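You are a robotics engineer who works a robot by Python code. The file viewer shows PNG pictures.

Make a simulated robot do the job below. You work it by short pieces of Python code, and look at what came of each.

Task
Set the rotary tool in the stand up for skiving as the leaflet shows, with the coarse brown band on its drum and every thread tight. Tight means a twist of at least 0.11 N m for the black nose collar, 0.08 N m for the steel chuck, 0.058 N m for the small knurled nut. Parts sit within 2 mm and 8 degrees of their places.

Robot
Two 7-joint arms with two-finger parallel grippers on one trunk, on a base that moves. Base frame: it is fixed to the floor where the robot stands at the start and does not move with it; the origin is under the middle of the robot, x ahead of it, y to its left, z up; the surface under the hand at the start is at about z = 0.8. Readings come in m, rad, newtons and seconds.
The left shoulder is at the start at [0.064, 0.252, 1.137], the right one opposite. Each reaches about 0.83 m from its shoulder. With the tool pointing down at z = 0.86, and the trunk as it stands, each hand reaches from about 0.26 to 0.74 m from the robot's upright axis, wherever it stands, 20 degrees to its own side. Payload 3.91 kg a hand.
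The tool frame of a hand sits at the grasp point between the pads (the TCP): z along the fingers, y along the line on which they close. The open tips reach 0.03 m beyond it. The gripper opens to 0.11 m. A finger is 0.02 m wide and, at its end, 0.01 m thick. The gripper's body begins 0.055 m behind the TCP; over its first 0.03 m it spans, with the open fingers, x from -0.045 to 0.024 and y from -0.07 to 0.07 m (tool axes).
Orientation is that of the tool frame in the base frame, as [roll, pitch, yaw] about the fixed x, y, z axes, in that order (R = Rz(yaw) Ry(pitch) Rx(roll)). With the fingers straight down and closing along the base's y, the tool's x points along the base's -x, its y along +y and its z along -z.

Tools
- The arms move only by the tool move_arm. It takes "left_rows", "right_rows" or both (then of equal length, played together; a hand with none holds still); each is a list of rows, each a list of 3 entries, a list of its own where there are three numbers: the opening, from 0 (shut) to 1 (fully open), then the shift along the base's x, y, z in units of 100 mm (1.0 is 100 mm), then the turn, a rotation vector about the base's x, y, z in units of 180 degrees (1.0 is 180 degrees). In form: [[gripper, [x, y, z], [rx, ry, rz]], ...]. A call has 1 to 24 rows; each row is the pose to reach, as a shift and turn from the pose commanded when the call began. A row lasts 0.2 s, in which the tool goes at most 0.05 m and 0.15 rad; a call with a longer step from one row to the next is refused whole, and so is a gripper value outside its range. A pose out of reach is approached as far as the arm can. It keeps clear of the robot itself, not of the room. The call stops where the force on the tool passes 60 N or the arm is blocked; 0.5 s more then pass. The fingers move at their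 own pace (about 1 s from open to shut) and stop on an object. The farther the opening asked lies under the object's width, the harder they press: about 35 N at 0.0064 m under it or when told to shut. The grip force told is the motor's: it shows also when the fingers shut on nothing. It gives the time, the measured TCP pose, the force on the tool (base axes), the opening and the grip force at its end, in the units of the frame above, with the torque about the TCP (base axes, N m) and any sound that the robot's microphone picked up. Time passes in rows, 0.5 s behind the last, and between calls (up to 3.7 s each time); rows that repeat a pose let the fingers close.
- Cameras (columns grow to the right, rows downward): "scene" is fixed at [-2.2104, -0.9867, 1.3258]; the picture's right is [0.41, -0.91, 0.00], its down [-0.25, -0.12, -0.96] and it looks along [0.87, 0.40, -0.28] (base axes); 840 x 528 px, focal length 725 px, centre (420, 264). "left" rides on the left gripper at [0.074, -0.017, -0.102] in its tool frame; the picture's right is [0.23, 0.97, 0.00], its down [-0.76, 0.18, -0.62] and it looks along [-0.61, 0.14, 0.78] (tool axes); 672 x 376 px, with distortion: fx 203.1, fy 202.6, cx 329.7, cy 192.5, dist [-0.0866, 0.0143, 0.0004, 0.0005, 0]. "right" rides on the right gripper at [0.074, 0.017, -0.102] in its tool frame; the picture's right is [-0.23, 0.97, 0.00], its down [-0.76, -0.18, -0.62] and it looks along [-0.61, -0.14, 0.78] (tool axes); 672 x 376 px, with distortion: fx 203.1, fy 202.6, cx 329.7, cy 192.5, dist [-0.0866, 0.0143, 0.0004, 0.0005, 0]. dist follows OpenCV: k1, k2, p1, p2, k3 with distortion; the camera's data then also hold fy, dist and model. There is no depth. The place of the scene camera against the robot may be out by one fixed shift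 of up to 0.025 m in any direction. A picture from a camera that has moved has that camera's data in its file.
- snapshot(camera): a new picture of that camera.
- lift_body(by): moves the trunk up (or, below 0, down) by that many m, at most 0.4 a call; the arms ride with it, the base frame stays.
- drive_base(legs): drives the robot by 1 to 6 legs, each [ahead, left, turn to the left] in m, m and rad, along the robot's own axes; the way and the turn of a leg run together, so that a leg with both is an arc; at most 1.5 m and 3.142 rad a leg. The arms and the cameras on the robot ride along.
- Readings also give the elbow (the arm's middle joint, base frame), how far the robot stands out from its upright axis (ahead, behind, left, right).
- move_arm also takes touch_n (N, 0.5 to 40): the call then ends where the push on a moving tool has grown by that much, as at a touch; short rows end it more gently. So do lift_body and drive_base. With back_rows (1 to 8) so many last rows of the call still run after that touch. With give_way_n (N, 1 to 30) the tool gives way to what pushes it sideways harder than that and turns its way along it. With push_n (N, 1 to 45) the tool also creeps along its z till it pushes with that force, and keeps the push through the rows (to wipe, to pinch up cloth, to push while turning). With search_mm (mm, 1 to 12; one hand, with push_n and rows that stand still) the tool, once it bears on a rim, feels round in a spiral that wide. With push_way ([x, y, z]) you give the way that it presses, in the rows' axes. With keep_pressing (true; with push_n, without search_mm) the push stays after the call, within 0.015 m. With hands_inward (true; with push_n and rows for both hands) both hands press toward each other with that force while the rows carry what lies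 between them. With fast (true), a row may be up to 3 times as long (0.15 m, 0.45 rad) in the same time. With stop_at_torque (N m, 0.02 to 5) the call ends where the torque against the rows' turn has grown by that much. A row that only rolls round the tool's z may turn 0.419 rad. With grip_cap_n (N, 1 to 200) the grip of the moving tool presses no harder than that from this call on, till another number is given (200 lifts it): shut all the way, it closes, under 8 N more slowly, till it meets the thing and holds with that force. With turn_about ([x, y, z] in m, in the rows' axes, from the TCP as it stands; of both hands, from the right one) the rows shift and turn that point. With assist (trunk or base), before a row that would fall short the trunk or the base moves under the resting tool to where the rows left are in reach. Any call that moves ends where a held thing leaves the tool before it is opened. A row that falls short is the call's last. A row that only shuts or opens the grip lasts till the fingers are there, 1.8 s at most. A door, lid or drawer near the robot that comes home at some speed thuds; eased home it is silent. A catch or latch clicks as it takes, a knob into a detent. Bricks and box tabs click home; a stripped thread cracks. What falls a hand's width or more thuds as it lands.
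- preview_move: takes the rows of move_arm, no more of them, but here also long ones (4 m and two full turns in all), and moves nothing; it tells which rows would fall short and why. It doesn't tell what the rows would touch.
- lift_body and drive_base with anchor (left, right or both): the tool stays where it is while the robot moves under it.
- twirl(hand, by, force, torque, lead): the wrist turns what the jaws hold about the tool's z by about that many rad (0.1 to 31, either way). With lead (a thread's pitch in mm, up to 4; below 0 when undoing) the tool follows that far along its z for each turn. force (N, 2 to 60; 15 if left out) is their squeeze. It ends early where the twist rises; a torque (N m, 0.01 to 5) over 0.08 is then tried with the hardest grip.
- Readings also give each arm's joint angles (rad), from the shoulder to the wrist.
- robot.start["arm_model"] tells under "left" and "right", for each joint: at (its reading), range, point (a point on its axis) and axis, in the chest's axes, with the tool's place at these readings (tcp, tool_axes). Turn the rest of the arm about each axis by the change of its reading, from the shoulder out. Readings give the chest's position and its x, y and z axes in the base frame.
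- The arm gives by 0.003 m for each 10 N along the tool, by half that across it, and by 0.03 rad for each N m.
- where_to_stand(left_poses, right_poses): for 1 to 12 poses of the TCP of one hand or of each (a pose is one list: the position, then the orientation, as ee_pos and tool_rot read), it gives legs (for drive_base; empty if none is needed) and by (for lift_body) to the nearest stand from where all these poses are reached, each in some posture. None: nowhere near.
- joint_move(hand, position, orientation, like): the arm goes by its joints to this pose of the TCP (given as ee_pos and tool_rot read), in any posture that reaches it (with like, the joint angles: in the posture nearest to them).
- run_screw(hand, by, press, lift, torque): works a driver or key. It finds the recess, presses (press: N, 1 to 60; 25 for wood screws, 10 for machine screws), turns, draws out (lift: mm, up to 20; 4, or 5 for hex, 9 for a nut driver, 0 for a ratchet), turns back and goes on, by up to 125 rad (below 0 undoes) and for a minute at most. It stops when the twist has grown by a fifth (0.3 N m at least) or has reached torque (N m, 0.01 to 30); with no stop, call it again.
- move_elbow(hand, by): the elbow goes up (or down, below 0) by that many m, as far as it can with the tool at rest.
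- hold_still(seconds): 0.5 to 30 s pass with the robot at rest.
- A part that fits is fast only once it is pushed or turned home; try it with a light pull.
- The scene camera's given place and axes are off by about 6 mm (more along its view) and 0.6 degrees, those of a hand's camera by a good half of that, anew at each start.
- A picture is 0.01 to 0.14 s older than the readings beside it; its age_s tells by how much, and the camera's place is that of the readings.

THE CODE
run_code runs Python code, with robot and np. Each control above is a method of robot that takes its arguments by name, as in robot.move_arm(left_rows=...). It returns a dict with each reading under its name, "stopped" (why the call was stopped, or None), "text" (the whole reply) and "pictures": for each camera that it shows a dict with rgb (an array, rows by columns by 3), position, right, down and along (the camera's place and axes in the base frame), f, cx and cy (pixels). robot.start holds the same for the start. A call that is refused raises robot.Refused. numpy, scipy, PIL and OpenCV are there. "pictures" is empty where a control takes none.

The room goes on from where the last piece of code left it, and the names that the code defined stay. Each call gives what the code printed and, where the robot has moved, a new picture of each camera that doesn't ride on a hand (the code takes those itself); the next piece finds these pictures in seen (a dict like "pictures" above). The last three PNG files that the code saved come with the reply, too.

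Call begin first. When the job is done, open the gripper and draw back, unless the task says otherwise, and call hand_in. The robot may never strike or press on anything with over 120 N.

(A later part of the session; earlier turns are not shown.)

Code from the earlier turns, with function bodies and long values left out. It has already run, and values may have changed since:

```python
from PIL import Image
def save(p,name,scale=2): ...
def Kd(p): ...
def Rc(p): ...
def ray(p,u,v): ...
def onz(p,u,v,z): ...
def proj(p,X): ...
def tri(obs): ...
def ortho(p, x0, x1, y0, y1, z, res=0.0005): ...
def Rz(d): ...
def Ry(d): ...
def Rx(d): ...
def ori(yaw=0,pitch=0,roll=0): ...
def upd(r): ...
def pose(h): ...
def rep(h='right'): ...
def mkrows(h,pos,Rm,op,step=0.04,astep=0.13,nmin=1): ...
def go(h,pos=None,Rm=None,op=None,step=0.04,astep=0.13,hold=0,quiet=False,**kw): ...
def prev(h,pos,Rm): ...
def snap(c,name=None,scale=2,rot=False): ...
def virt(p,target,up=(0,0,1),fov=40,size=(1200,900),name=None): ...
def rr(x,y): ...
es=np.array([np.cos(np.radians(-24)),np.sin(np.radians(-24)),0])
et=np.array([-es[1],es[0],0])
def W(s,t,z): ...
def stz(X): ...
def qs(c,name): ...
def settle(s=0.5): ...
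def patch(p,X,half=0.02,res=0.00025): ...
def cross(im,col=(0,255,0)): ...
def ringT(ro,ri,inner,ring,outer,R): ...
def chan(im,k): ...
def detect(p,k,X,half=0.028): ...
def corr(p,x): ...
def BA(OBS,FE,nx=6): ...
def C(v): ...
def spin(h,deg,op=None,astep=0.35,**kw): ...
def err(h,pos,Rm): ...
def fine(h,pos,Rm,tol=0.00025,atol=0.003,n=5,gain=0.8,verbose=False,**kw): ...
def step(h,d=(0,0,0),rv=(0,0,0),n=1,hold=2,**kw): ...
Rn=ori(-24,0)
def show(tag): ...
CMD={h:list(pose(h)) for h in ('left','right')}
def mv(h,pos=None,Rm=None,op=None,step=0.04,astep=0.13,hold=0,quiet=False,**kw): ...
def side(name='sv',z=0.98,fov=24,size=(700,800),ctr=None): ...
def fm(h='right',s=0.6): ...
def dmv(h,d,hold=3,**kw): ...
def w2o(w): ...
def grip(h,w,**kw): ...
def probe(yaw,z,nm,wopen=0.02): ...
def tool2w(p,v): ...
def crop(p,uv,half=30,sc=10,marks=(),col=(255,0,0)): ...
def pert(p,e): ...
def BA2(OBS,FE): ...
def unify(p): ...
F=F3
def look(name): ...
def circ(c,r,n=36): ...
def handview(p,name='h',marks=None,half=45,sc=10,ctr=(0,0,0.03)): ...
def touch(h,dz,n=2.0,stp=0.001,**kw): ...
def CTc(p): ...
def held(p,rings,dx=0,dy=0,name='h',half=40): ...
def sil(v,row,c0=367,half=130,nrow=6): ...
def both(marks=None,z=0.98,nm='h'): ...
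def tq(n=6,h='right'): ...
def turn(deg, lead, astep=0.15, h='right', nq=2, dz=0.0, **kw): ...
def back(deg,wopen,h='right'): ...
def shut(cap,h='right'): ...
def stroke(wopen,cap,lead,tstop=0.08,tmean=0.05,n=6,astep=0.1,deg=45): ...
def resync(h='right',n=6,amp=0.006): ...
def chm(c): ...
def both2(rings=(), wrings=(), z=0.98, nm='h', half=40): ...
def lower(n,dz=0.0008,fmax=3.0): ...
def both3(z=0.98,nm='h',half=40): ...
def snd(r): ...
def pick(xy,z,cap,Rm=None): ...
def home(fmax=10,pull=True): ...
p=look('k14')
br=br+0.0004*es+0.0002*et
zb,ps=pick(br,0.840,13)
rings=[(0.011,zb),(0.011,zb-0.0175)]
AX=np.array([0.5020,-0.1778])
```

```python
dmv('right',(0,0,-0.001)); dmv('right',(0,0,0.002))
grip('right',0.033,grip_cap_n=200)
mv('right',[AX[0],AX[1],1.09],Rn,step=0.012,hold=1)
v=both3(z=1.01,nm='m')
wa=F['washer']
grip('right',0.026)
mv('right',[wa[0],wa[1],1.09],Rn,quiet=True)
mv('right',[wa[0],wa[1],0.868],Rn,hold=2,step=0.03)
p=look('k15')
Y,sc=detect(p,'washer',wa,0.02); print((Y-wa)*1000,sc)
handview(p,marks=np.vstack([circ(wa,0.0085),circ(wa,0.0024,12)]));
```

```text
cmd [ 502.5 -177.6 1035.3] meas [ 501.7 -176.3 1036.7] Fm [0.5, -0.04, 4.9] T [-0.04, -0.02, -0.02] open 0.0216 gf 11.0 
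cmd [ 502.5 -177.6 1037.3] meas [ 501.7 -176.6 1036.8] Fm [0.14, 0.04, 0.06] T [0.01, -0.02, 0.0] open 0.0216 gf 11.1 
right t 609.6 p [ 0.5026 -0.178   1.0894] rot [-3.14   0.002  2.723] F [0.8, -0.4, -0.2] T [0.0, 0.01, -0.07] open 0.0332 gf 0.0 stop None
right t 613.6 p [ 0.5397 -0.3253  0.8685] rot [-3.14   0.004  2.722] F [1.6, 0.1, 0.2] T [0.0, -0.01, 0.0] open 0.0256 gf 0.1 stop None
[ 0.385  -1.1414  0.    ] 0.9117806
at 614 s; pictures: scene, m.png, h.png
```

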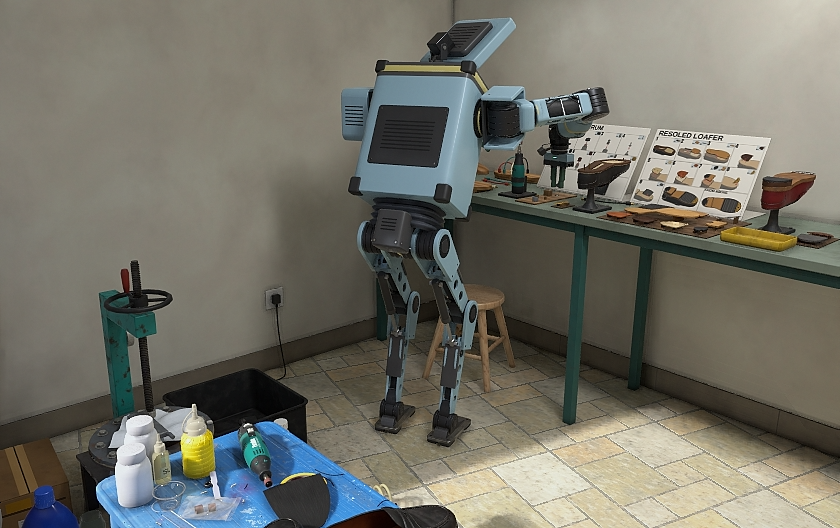

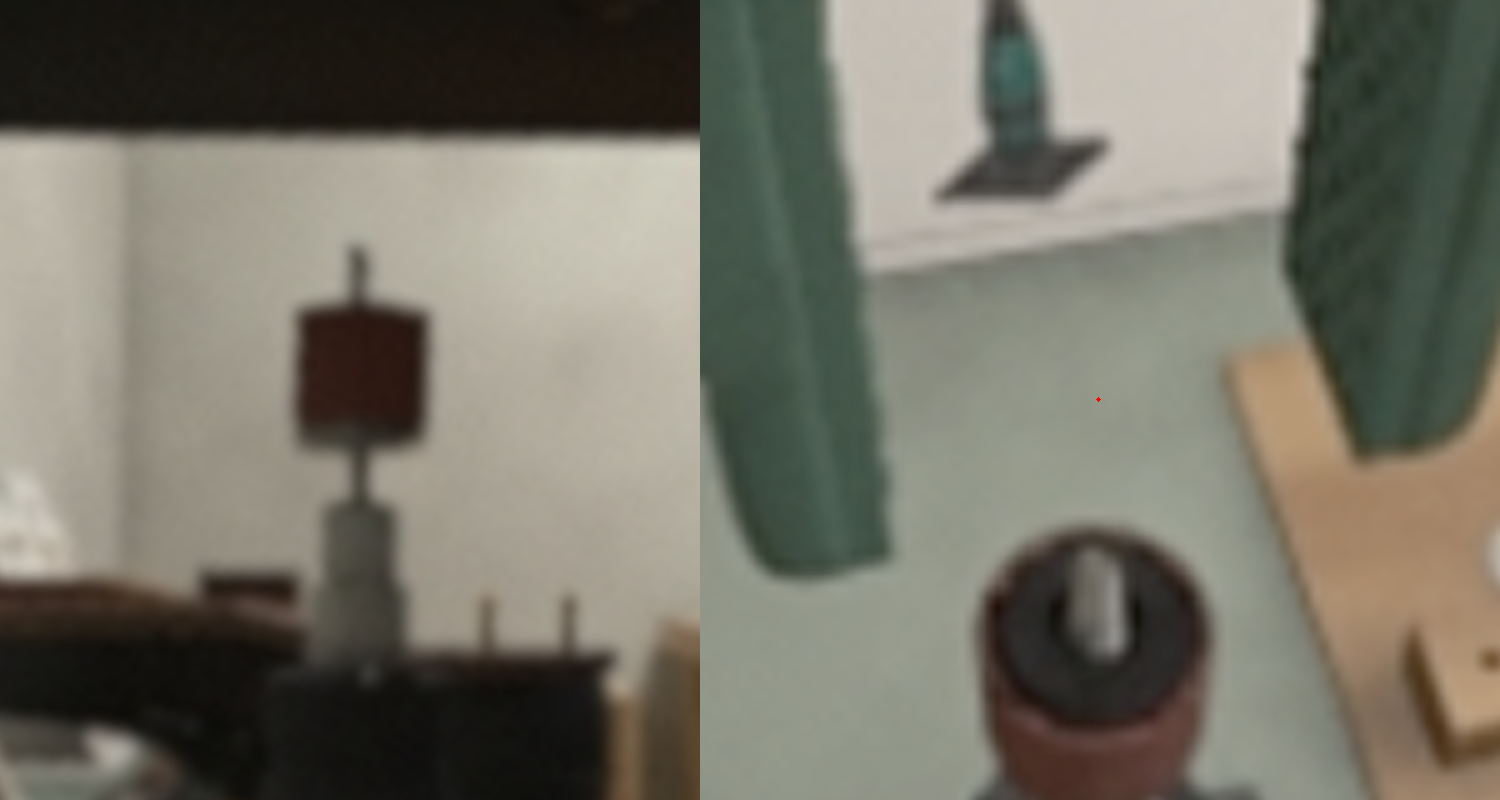

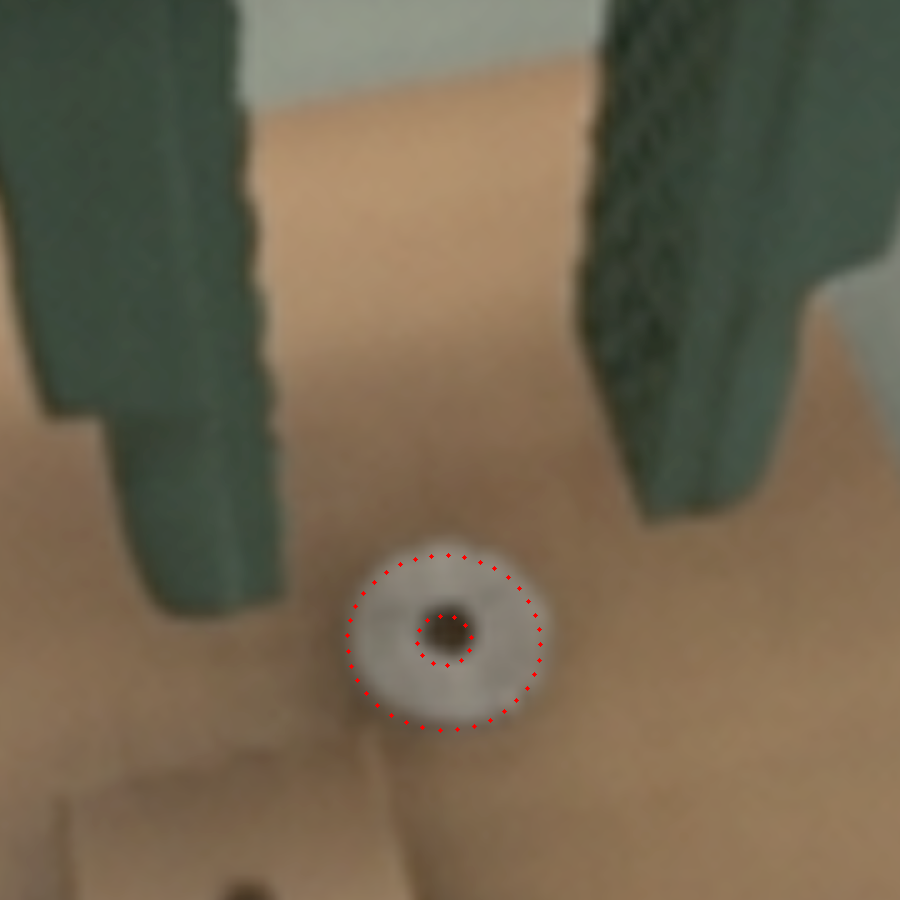

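```python
wt=wa+0.0003*es-0.0004*et
mv('right',[wt[0],wt[1],0.839],Rn,step=0.006,hold=1,touch_n=3)
for i in range(12):
    r=dmv('right',(0,0,-0.0007))
    if r['right_mean force'][2]>1.0: break
pa=look('k16')
held(pa,[(0.009,0.028),(0.0025,0.028),(0.009,0.030)],half=30);
```

```text
right t 615.3 p [ 0.5388 -0.3266  0.8382] rot [-3.14   0.004  2.722] F [0.4, 0.3, 1.1] T [0.0, 0.01, 0.01] open 0.0256 gf 0.1 stop None
cmd [ 539.4 -325.9  838.3] meas [ 539.1 -327.1  836.6] Fm [0.13, 0.31, 0.12] T [-0.01, -0.02, 0.0] open 0.0256 gf 0.0 
cmd [ 539.4 -325.9  837.6] meas [ 539.1 -327.   836.7] Fm [0.25, 0.0, 0.1] T [0.01, -0.02, 0.01] open 0.0256 gf 0.1 
cmd [ 539.4 -325.9  836.9] meas [ 539.4 -326.3  836.3] Fm [-0.14, -0.06, -0.15] T [-0.01, 0.01, -0.02] open 0.0256 gf 0.1 
cmd [ 539.4 -325.9  836.2] meas [ 539.9 -326.1  835.8] Fm [-0.2, -0.06, 0.35] T [-0.02, 0.04, 0.02] open 0.0256 gf 0.0 
cmd [ 539.4 -325.9  835.5] meas [ 540.4 -325.7  834. ] Fm [-0.01, -0.55, 2.38] T [0.04, 0.03, -0.02] open 0.0255 gf 0.1
at 620 s; pictures: scene, h.png
```

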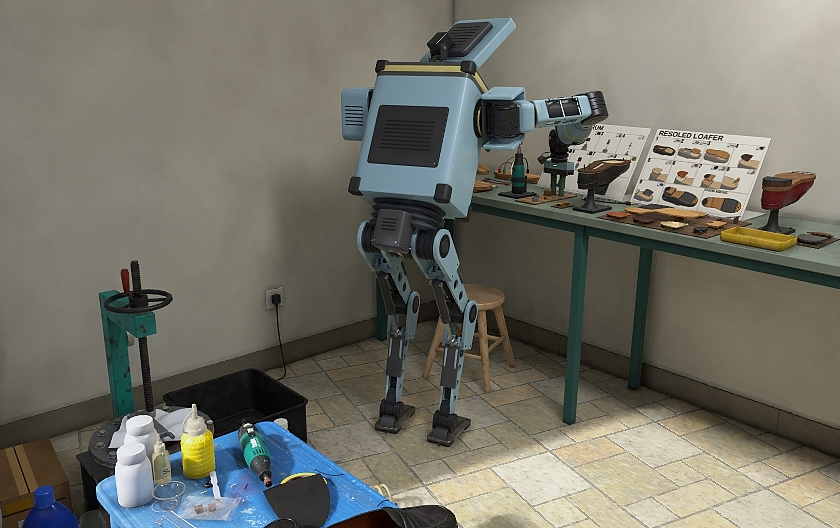

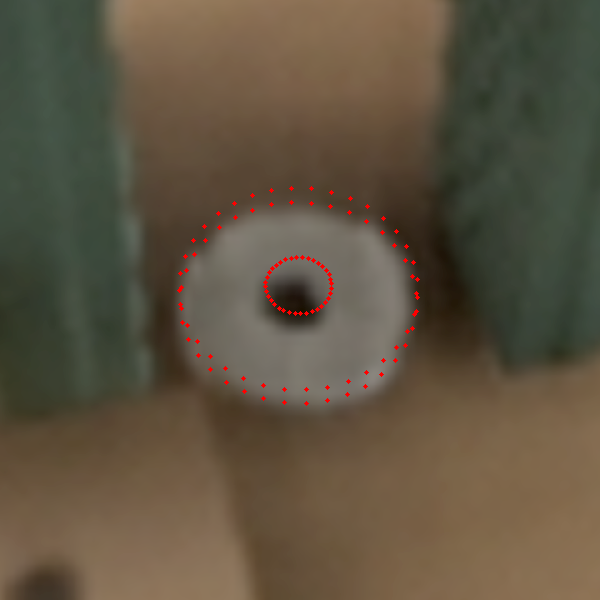

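```python
shut(15)
pb=look('k17')
dmv('right',(0,0,0.002)); dmv('right',(0,0,0.003))
pc=look('k18')
mv('right',CMD['right'][0]+[0,0,0.008],step=0.004,hold=2)
pd=look('k19')
Image.fromarray(np.hstack([held(q,[(0.009,0.0295),(0.0025,0.0295)],name=None,half=28) for q in (pb,pc,pd)])).save('h.png')
```

```text
shut: open 0.0169 gf 13.4 F [-0.13 -0.09  2.8 ] j7 -2.026 meas [ 540.1 -325.6  834. ]
cmd [ 539.4 -325.9  837.5] meas [ 539.1 -326.9  836.8] Fm [-0.19, 0.01, -0.33] T [0.01, 0.0, 0.0] open 0.0169 gf 13.5 
cmd [ 539.4 -325.9  840.5] meas [ 539.8 -325.1  840.3] Fm [-0.09, 0.0, 0.4] T [-0.02, -0.01, 0.0] open 0.0169 gf 13.7 
right t 624.3 p [ 0.539  -0.327   0.8489] rot [-3.141  0.002  2.722] F [-0.2, 0.5, 0.0] T [-0.01, 0.01, 0.03] open 0.0169 gf 13.0 stop None
at 624 s; pictures: scene, h.png
```

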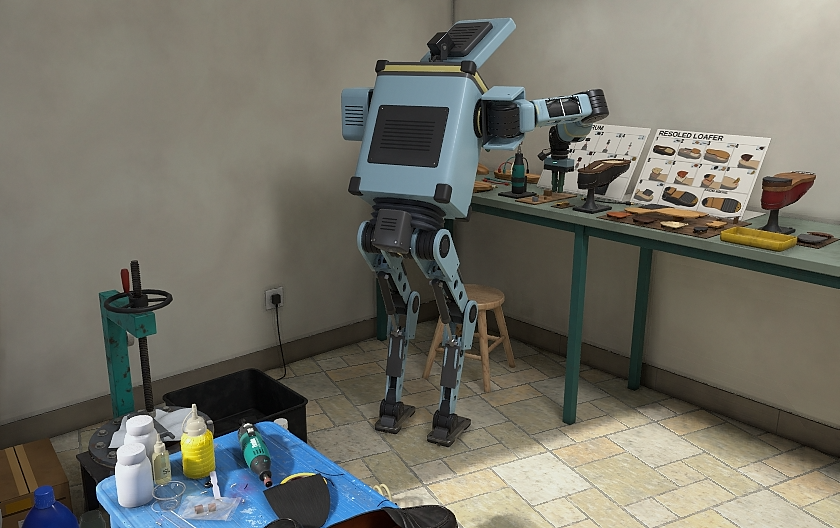

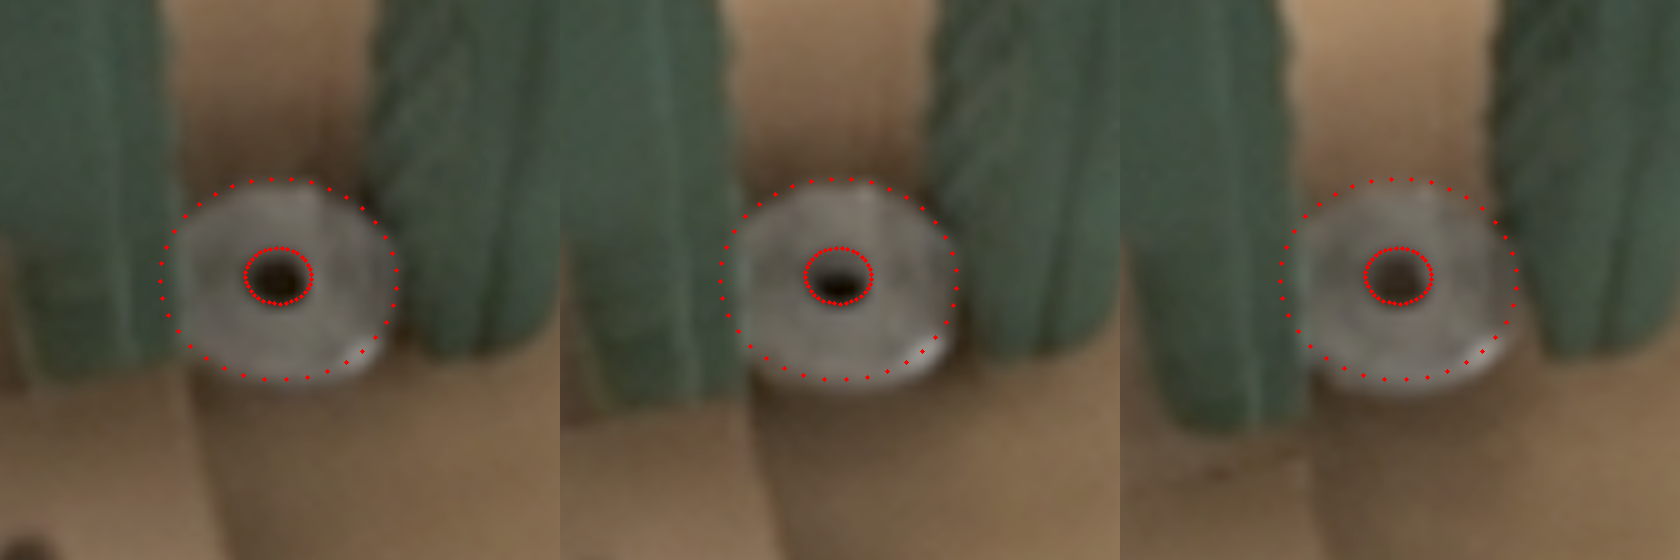

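```python
mv('right',[CMD['right'][0][0],CMD['right'][0][1],1.09],Rn,quiet=True,step=0.02)
AX=np.array([0.5022,-0.1777])
mv('right',[AX[0],AX[1],1.09],Rn,step=0.02)
mv('right',[AX[0],AX[1],1.066],Rn,step=0.004,hold=2,touch_n=2)
v=both2(rings=[(0.009,0.0295),(0.0025,0.0295)],wrings=[(0.011,1.0205),(0.011,1.003)],z=1.01,half=30)
```

```text
right t 629.5 p [ 0.5024 -0.1791  1.0894] rot [-3.141  0.004  2.722] F [0.5, -0.5, -0.2] T [-0.01, 0.0, 0.02] open 0.0169 gf 13.3 stop None
right t 631.2 p [ 0.5019 -0.1773  1.0667] rot [-3.141  0.004  2.722] F [-0.2, 0.4, 0.3] T [-0.02, 0.04, 0.02] open 0.0169 gf 13.8 stop None
at 631 s; pictures: scene, h.png
```

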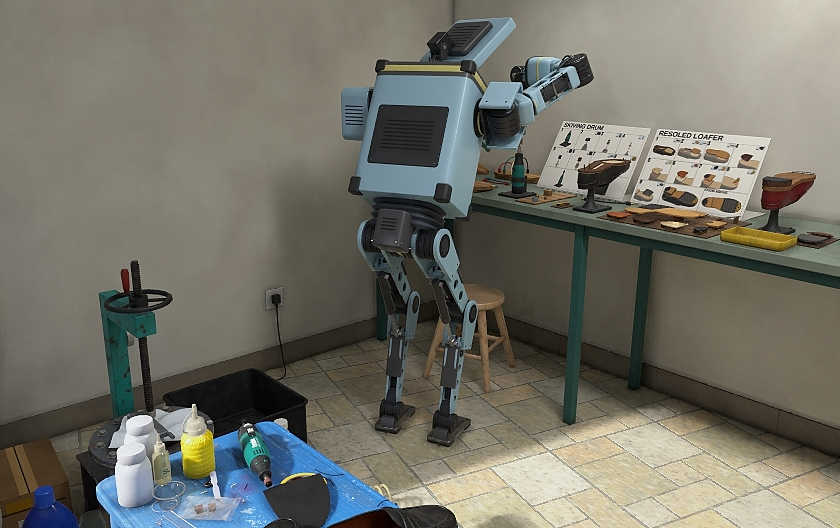

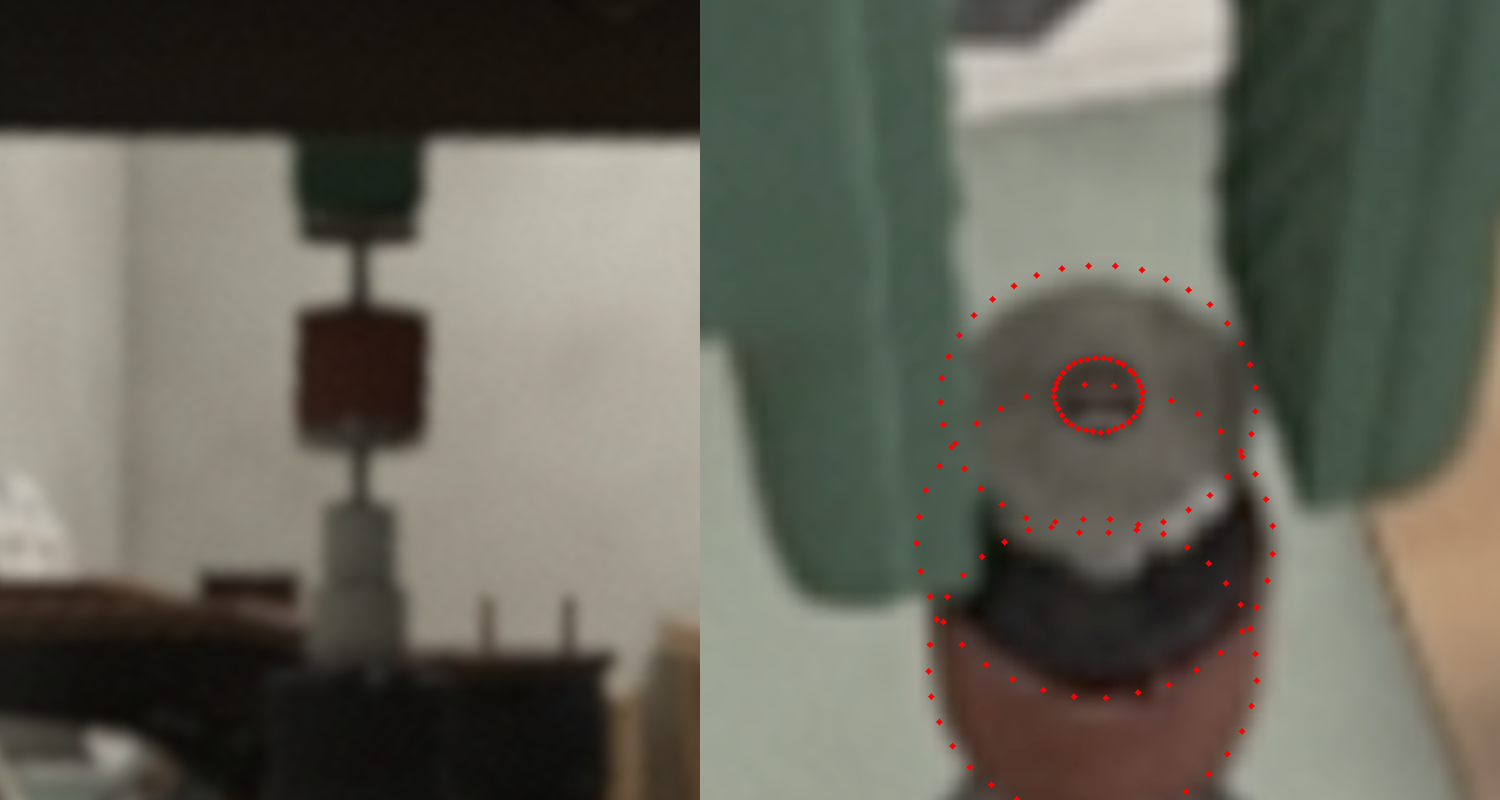

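```python
dmv('right',-0.0002*et)
lower(26,dz=0.0007,fmax=1.2)
v=both2(rings=[(0.009,0.0295)],wrings=[(0.011,1.0205)],z=1.01,half=30)
```

```text
cmd [ 502.1 -177.9 1066. ] meas [ 501.9 -177.2 1066.8] Fm [-0.21, -0.05, -0.25] T [0.0, 0.01, 0.02] open 0.0169 gf 13.0 
cmd [ 502.1 -177.9 1065.3] meas [ 502.4 -177.4 1065. ] Fm [0.32, -0.6, -0.08] T [0.02, -0.01, -0.04] open 0.0169 gf 13.6 
cmd [ 502.1 -177.9 1064.6] meas [ 502.4 -177.4 1065. ] Fm [0.0, 0.12, 0.02] T [0.01, 0.03, 0.0] open 0.0169 gf 13.6 
cmd [ 502.1 -177.9 1063.9] meas [ 502.  -176.9 1064.9] Fm [-0.06, -0.11, 0.17] T [-0.01, -0.01, 0.0] open 0.0169 gf 14.2 
cmd [ 502.1 -177.9 1063.2] meas [ 501.6 -177.2 1062.3] Fm [-0.3, -0.27, -0.26] T [-0.01, -0.01, -0.03] open 0.0169 gf 13.3 
cmd [ 502.1 -177.9 1062.5] meas [ 501.6 -177.2 1062.4] Fm [-0.01, 0.0, -0.17] T [0.0, -0.01, -0.03] open 0.0169 gf 13.6 
cmd [ 502.1 -177.9 1061.8] meas [ 501.6 -178.3 1061.6] Fm [0.01, -0.16, 0.06] T [-0.02, -0.03, -0.02] open 0.0168 gf 14.0 
cmd [ 502.1 -177.9 1061.1] meas [ 502.7 -178.7 1061. ] Fm [0.15, -0.45, 0.07] T [-0.02, -0.01, -0.02] open 0.0168 gf 13.0 
cmd [ 502.1 -177.9 1060.4] meas [ 502.7 -178.8 1060.6] Fm [0.07, 0.1, -0.05] T [0.0, 0.02, 0.0] open 0.0168 gf 13.4 
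cmd [ 502.1 -177.9 1059.7] meas [ 503.1 -177.  1060.6] Fm [-0.16, 0.13, -0.39] T [-0.01, -0.02, -0.02] open 0.0168 gf 14.1 
cmd [ 502.1 -177.9 1059. ] meas [ 502.6 -178.1 1058.4] Fm [-0.12, -0.13, -0.06] T [-0.02, 0.03, 0.01] open 0.0168 gf 13.5 
cmd [ 502.1 -177.9 1058.3] meas [ 501.7 -178.3 1056.2] Fm [0.32, -0.03, 0.03] T [0.0, 0.01, 0.0] open 0.0168 gf 13.3 
cmd [ 502.1 -177.9 1057.6] meas [ 501.7 -178.4 1056.2] Fm [-0.09, 0.08, -0.11] T [-0.03, 0.0, 0.01] open 0.0168 gf 13.5 
cmd [ 502.1 -177.9 1056.9] meas [ 502.1 -176.6 1055.8] Fm [-0.32, 0.2, -0.14] T [-0.01, -0.01, 0.01] open 0.0168 gf 13.8 
cmd [ 502.1 -177.9 1056.2] meas [ 502.5 -177.7 1055.4] Fm [0.04, -0.13, 0.01] T [0.0, -0.03, -0.04] open 0.0168 gf 13.4 
cmd [ 502.1 -177.9 1055.5] meas [ 502.6 -177.7 1055.5] Fm [0.02, -0.21, -0.35] T [-0.02, 0.01, 0.0] open 0.0168 gf 13.3 
cmd [ 502.1 -177.9 1054.8] meas [ 502.5 -177.8 1055.3] Fm [-0.15, 0.03, -0.03] T [0.0, 0.03, 0.0] open 0.0168 gf 12.8 
cmd [ 502.1 -177.9 1054.1] meas [ 502.4 -177.7 1053. ] Fm [0.1, 0.06, -0.13] T [-0.01, 0.01, 0.03] open 0.0168 gf 13.1 
cmd [ 502.1 -177.9 1053.4] meas [ 503.1 -177.6 1053.2] Fm [-0.08, 0.16, 0.12] T [0.02, 0.01, -0.01] open 0.0168 gf 13.4 
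cmd [ 502.1 -177.9 1052.7] meas [ 503.1 -177.6 1053.2] Fm [-0.23, 0.18, 0.0] T [-0.01, 0.0, 0.01] open 0.0168 gf 14.1 
cmd [ 502.1 -177.9 1052. ] meas [ 503.1 -177.6 1053.1] Fm [-0.13, -0.15, 2.25] T [-0.01, -0.02, 0.0] open 0.0168 gf 13.5
at 650 s; pictures: scene, h.png
```

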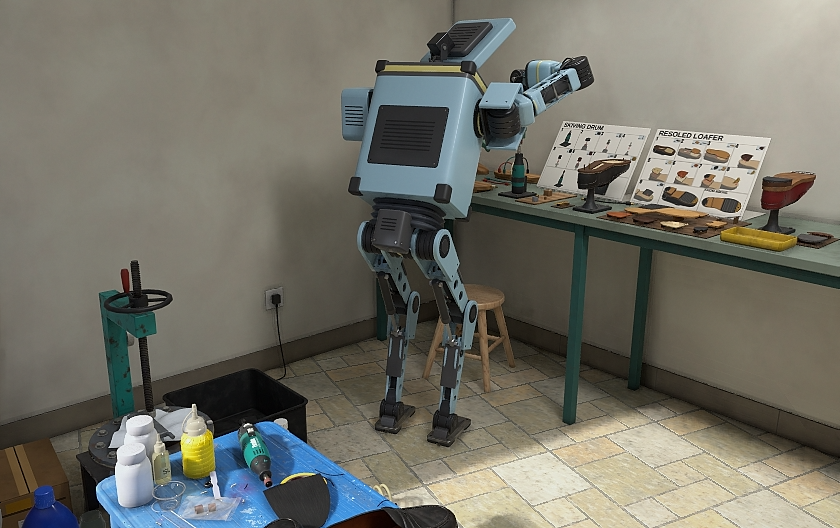

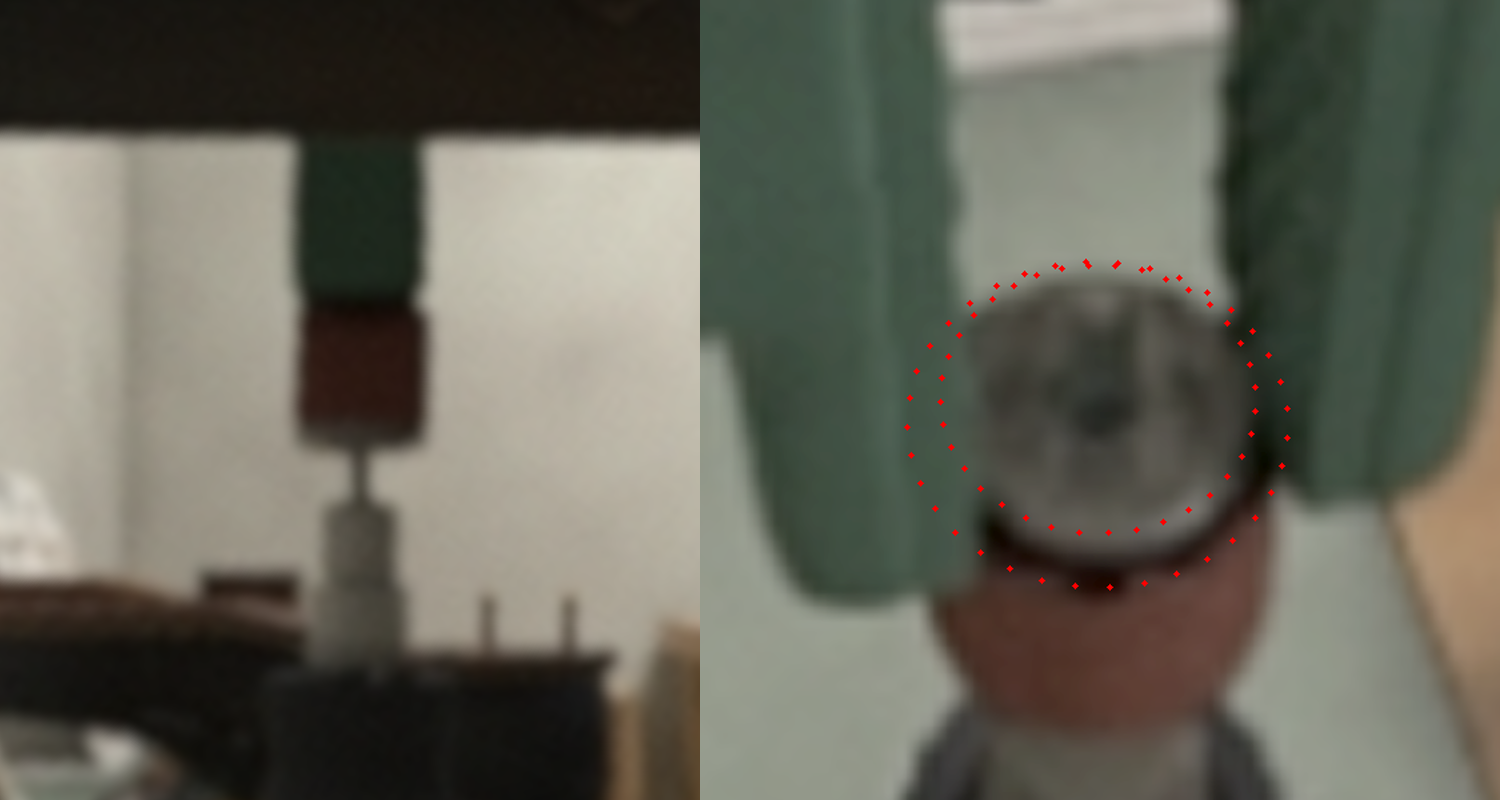

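```python
dmv('right',(0,0,0.0012))
grip('right',0.026,grip_cap_n=200)
mv('right',[AX[0],AX[1],1.09],Rn,step=0.01,hold=1)
v=both3(z=1.01,nm='m')
nu=F['nut']
mv('right',[nu[0],nu[1],1.09],Rn,quiet=True)
mv('right',[nu[0],nu[1],0.94],Rn,hold=1,step=0.03,quiet=True)
mv('right',[nu[0],nu[1],0.868],Rn,hold=2,step=0.01,touch_n=4)
p=look('k20')
Y,sc=detect(p,'nut',nu,0.02); print((Y-nu)*1000,sc)
handview(p,marks=np.vstack([circ(nu,0.007),circ(nu,0.0024,12),circ([nu[0],nu[1],0.805],0.007)]));
```

```text
cmd [ 502.1 -177.9 1053.2] meas [ 503.  -177.6 1053.1] Fm [0.1, 0.38, 0.59] T [-0.01, 0.01, -0.02] open 0.0168 gf 13.0 
right t 652.8 p [ 0.5016 -0.1782  1.09  ] rot [-3.141  0.002  2.722] F [-0.6, -0.8, -0.5] T [-0.05, -0.01, -0.01] open 0.0261 gf 0.0 stop None
right t 659.1 p [ 0.4647 -0.2676  0.868 ] rot [-3.141  0.002  2.722] F [-0.2, -0.1, -0.3] T [-0.03, -0.01, 0.02] open 0.0261 gf 0.1 stop None
[ 0.0161 -0.2978  0.    ] 0.9432344
at 659 s; pictures: scene, m.png, h.png
```

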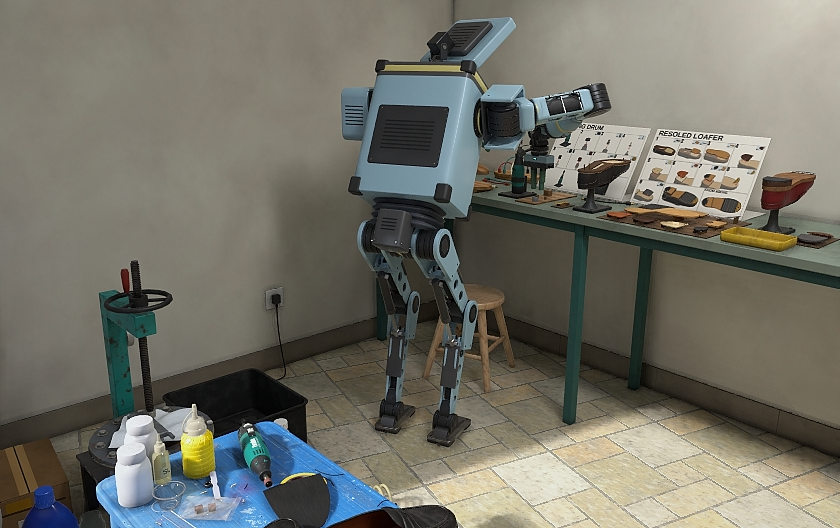

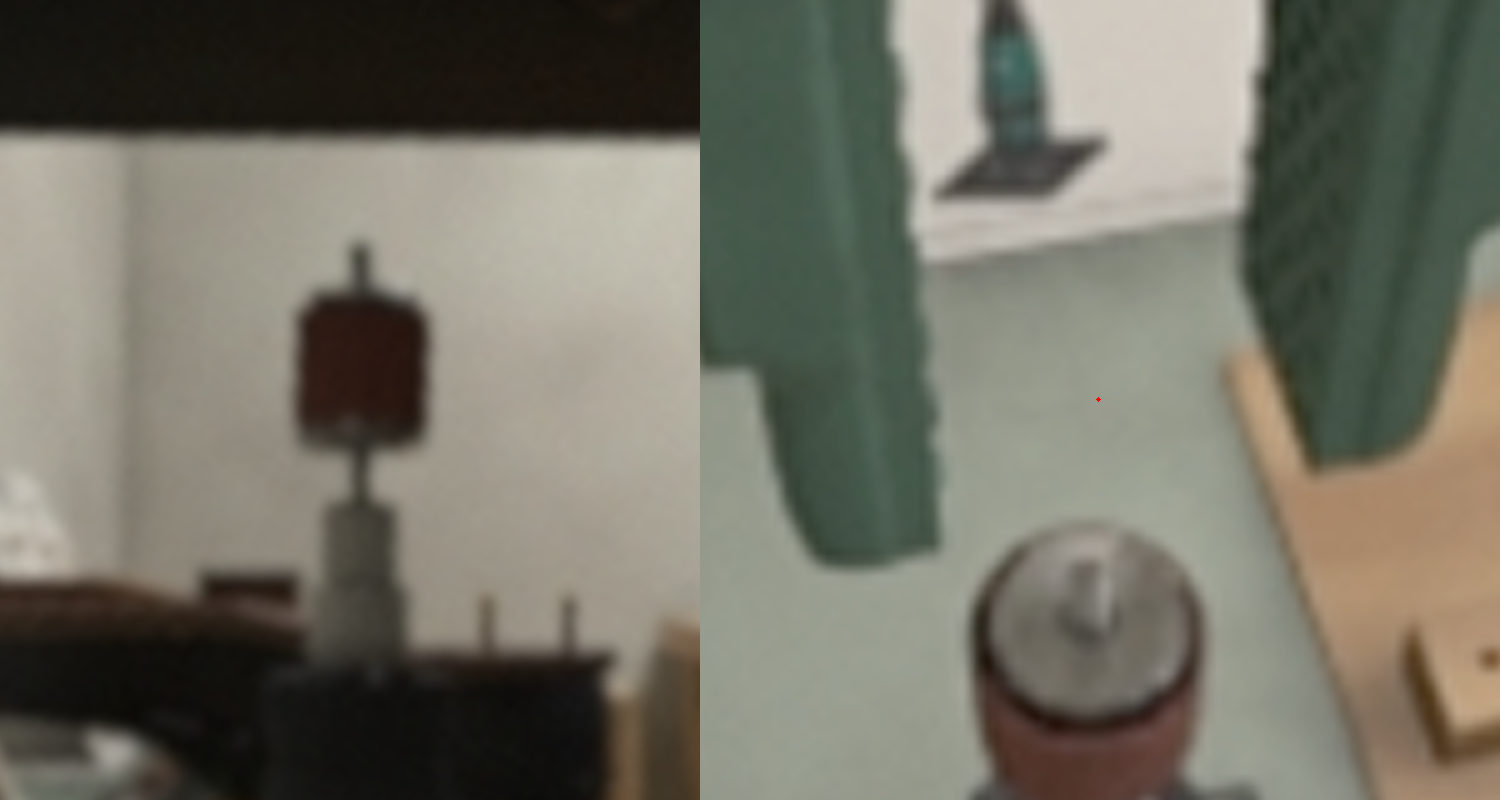

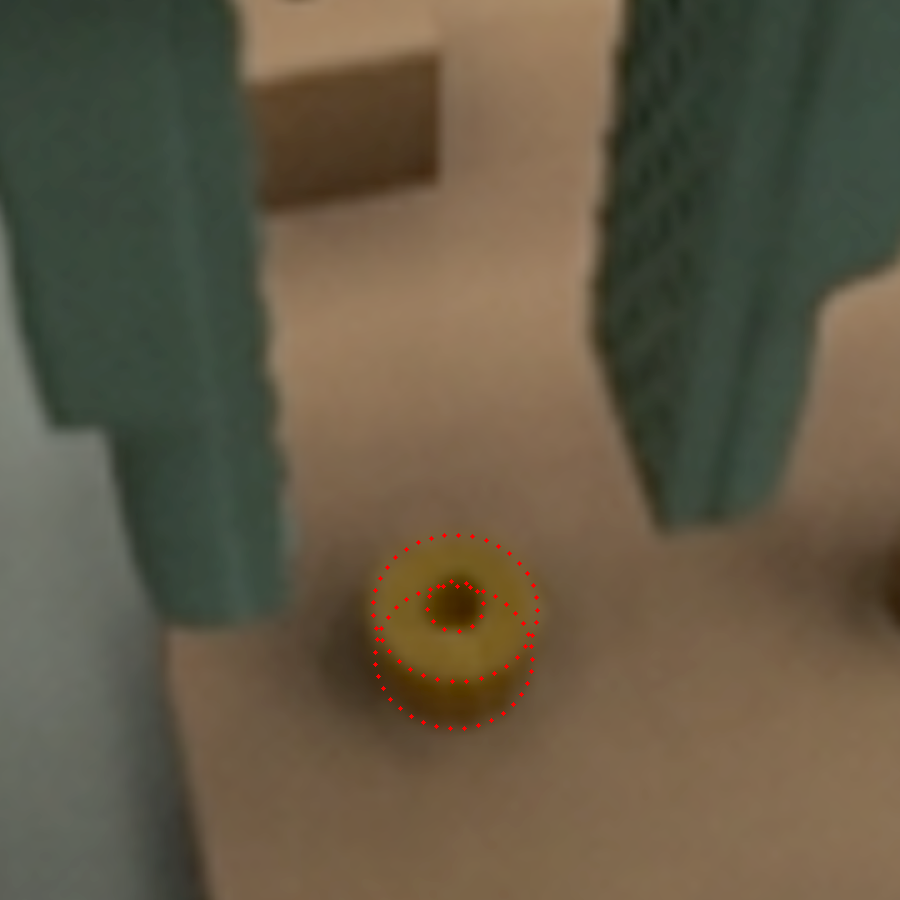

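```python
zb,ps=pick(nu-0.0002*es,0.8382,20); print(zb)
rings=[(0.0074,zb),(0.0074,zb-0.0092),(0.0024,zb-0.0092)]
Image.fromarray(np.hstack([held(q,rings,name=None,half=28) for q in ps])).save('m.png')
mv('right',[CMD['right'][0][0],CMD['right'][0][1],1.09],Rn,quiet=True,step=0.03)
mv('right',[AX[0],AX[1],1.09],Rn,quiet=True,step=0.03)
mv('right',[AX[0],AX[1],1.032+zb+0.004],Rn,step=0.004,hold=2,touch_n=2)
v=both2(rings=[(0.0074,zb)],wrings=[(0.009,1.0235),(0.011,1.003)],z=1.01,half=30)
```

```text
right t 660.9 p [ 0.4635 -0.2671  0.8369] rot [-3.141  0.002  2.722] F [-0.6, 0.2, 0.7] T [-0.02, -0.01, 0.01] open 0.0261 gf 0.0 stop None
shut: open 0.0139 gf 17.9 F [-0.14  0.32  0.12] j7 -1.682 meas [ 463.5 -267.   836.9]
right t 663.9 p [ 0.4632 -0.2679  0.872 ] rot [-3.141  0.004  2.722] F [0.6, 0.5, 0.1] T [0.0, 0.0, -0.01] open 0.0139 gf 18.1 stop None
0.03254999999999997
right t 669.1 p [ 0.5023 -0.1777  1.068 ] rot [-3.141  0.002  2.722] F [-0.9, 0.4, -0.9] T [0.0, -0.02, 0.01] open 0.0139 gf 18.0 stop None
at 669 s; pictures: scene, m.png, h.png
```

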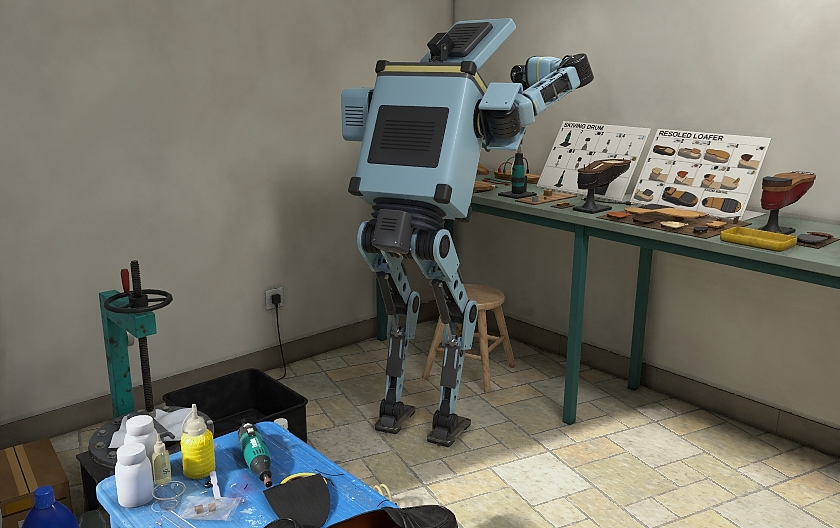

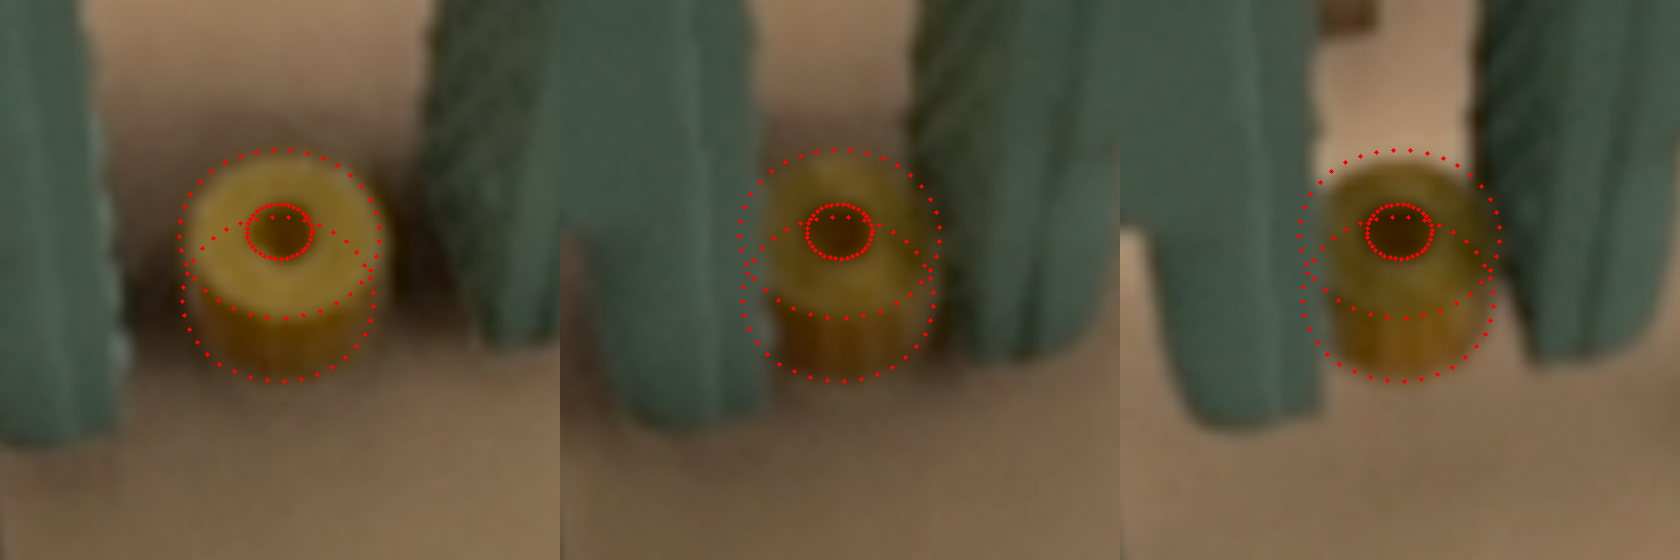

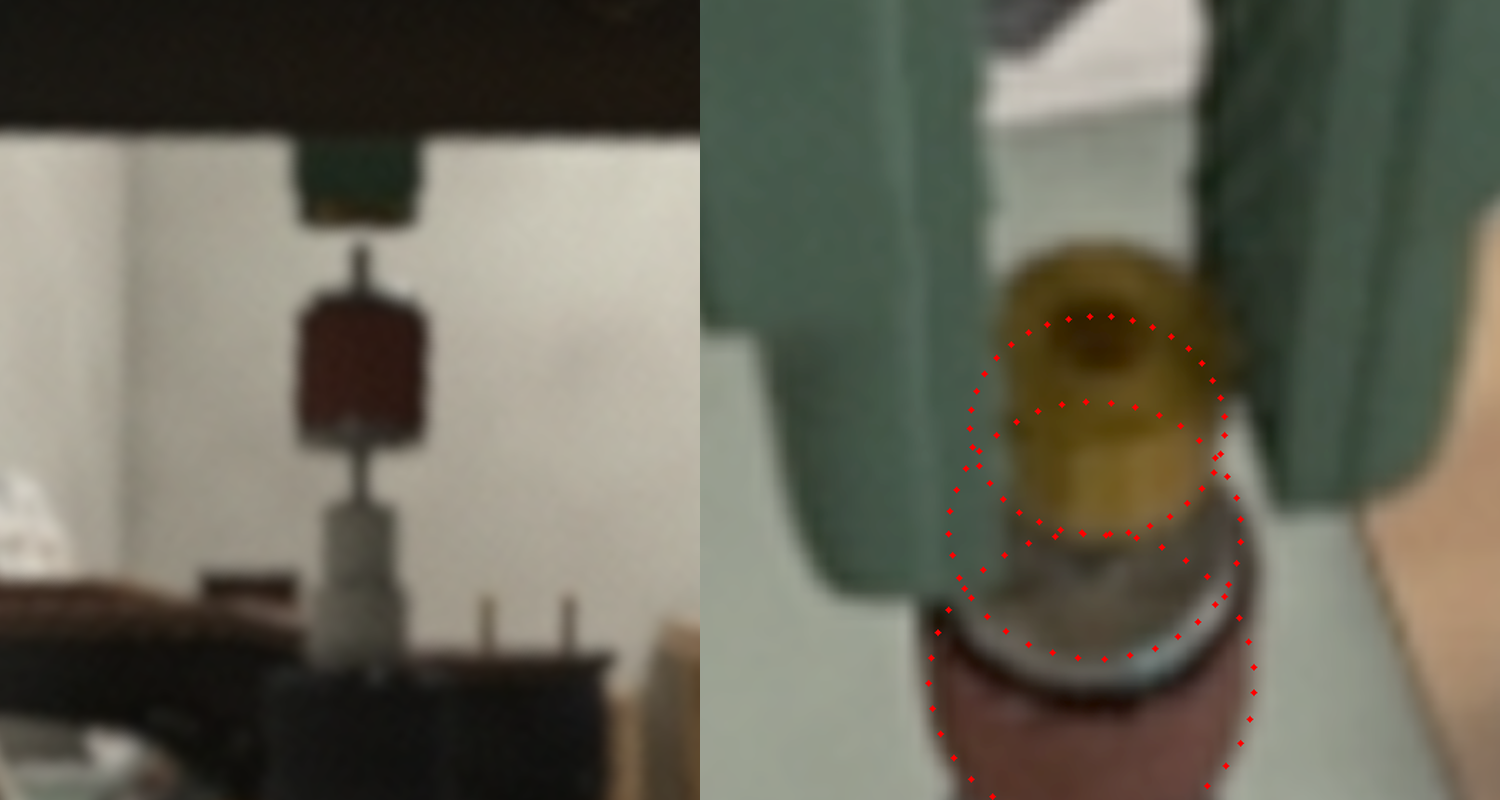

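```python
lower(22,dz=0.0007,fmax=2.5)
v=both2(rings=[(0.0074,zb)],wrings=[(0.009,1.0235)],z=1.01,half=30)
```

```text
cmd [ 502.2 -177.7 1067.9] meas [ 502.3 -177.8 1067.1] Fm [0.14, -0.1, -0.11] T [0.01, -0.02, 0.02] open 0.0139 gf 17.9 
cmd [ 502.2 -177.7 1067.2] meas [ 502.3 -177.8 1067.2] Fm [0.31, 0.01, 0.04] T [0.02, -0.01, 0.05] open 0.0139 gf 17.8 
cmd [ 502.2 -177.7 1066.5] meas [ 501.3 -177.4 1064.8] Fm [-0.2, 0.25, -0.09] T [0.01, 0.02, 0.02] open 0.0139 gf 18.3 
cmd [ 502.2 -177.7 1065.8] meas [ 501.3 -177.3 1064.9] Fm [-0.12, -0.09, -0.4] T [0.04, -0.01, 0.04] open 0.0139 gf 18.3 
cmd [ 502.2 -177.7 1065.1] meas [ 502.4 -177.2 1064.8] Fm [-0.25, 0.16, -0.02] T [-0.02, -0.01, -0.01] open 0.0139 gf 18.2 
cmd [ 502.2 -177.7 1064.4] meas [ 502.2 -178.5 1063.9] Fm [-0.18, -0.1, -0.23] T [0.03, -0.02, -0.01] open 0.0139 gf 17.6 
cmd [ 502.2 -177.7 1063.7] meas [ 502.3 -178.5 1064. ] Fm [0.02, 0.49, 0.29] T [0.03, 0.02, -0.01] open 0.0139 gf 18.1 
cmd [ 502.2 -177.7 1063. ] meas [ 502.9 -177.2 1062.2] Fm [0.0, 0.63, -0.21] T [-0.01, -0.02, 0.01] open 0.0139 gf 18.2 
cmd [ 502.2 -177.7 1062.3] meas [ 503.  -177.3 1062.3] Fm [0.23, -0.19, -0.21] T [-0.01, 0.01, -0.01] open 0.0139 gf 18.5 
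cmd [ 502.2 -177.7 1061.6] meas [ 501.3 -177.7 1061.6] Fm [0.02, -0.02, 0.1] T [0.02, 0.01, -0.01] open 0.0139 gf 17.8 
cmd [ 502.2 -177.7 1060.9] meas [ 501.4 -177.7 1061.6] Fm [-0.02, 0.28, -0.17] T [0.01, -0.02, 0.02] open 0.0139 gf 18.2 
cmd [ 502.2 -177.7 1060.2] meas [ 501.6 -178.2 1060.1] Fm [0.25, 0.28, -0.01] T [0.01, 0.01, 0.02] open 0.0139 gf 18.1 
cmd [ 502.2 -177.7 1059.5] meas [ 501.6 -178.3 1058.3] Fm [0.58, 0.15, -0.53] T [-0.01, 0.0, 0.0] open 0.0139 gf 18.2 
cmd [ 502.2 -177.7 1058.8] meas [ 501.6 -178.3 1058.3] Fm [0.68, -0.2, -0.36] T [-0.02, 0.02, 0.03] open 0.0139 gf 18.7 
cmd [ 502.2 -177.7 1058.1] meas [ 501.6 -178.3 1058.3] Fm [0.31, -0.22, 2.4] T [-0.01, 0.01, -0.01] open 0.0139 gf 17.5 
cmd [ 502.2 -177.7 1057.4] meas [ 501.6 -178.3 1058.2] Fm [0.35, -0.78, 4.5] T [0.0, 0.01, -0.03] open 0.0139 gf 17.7
at 684 s; pictures: scene, h.png
```

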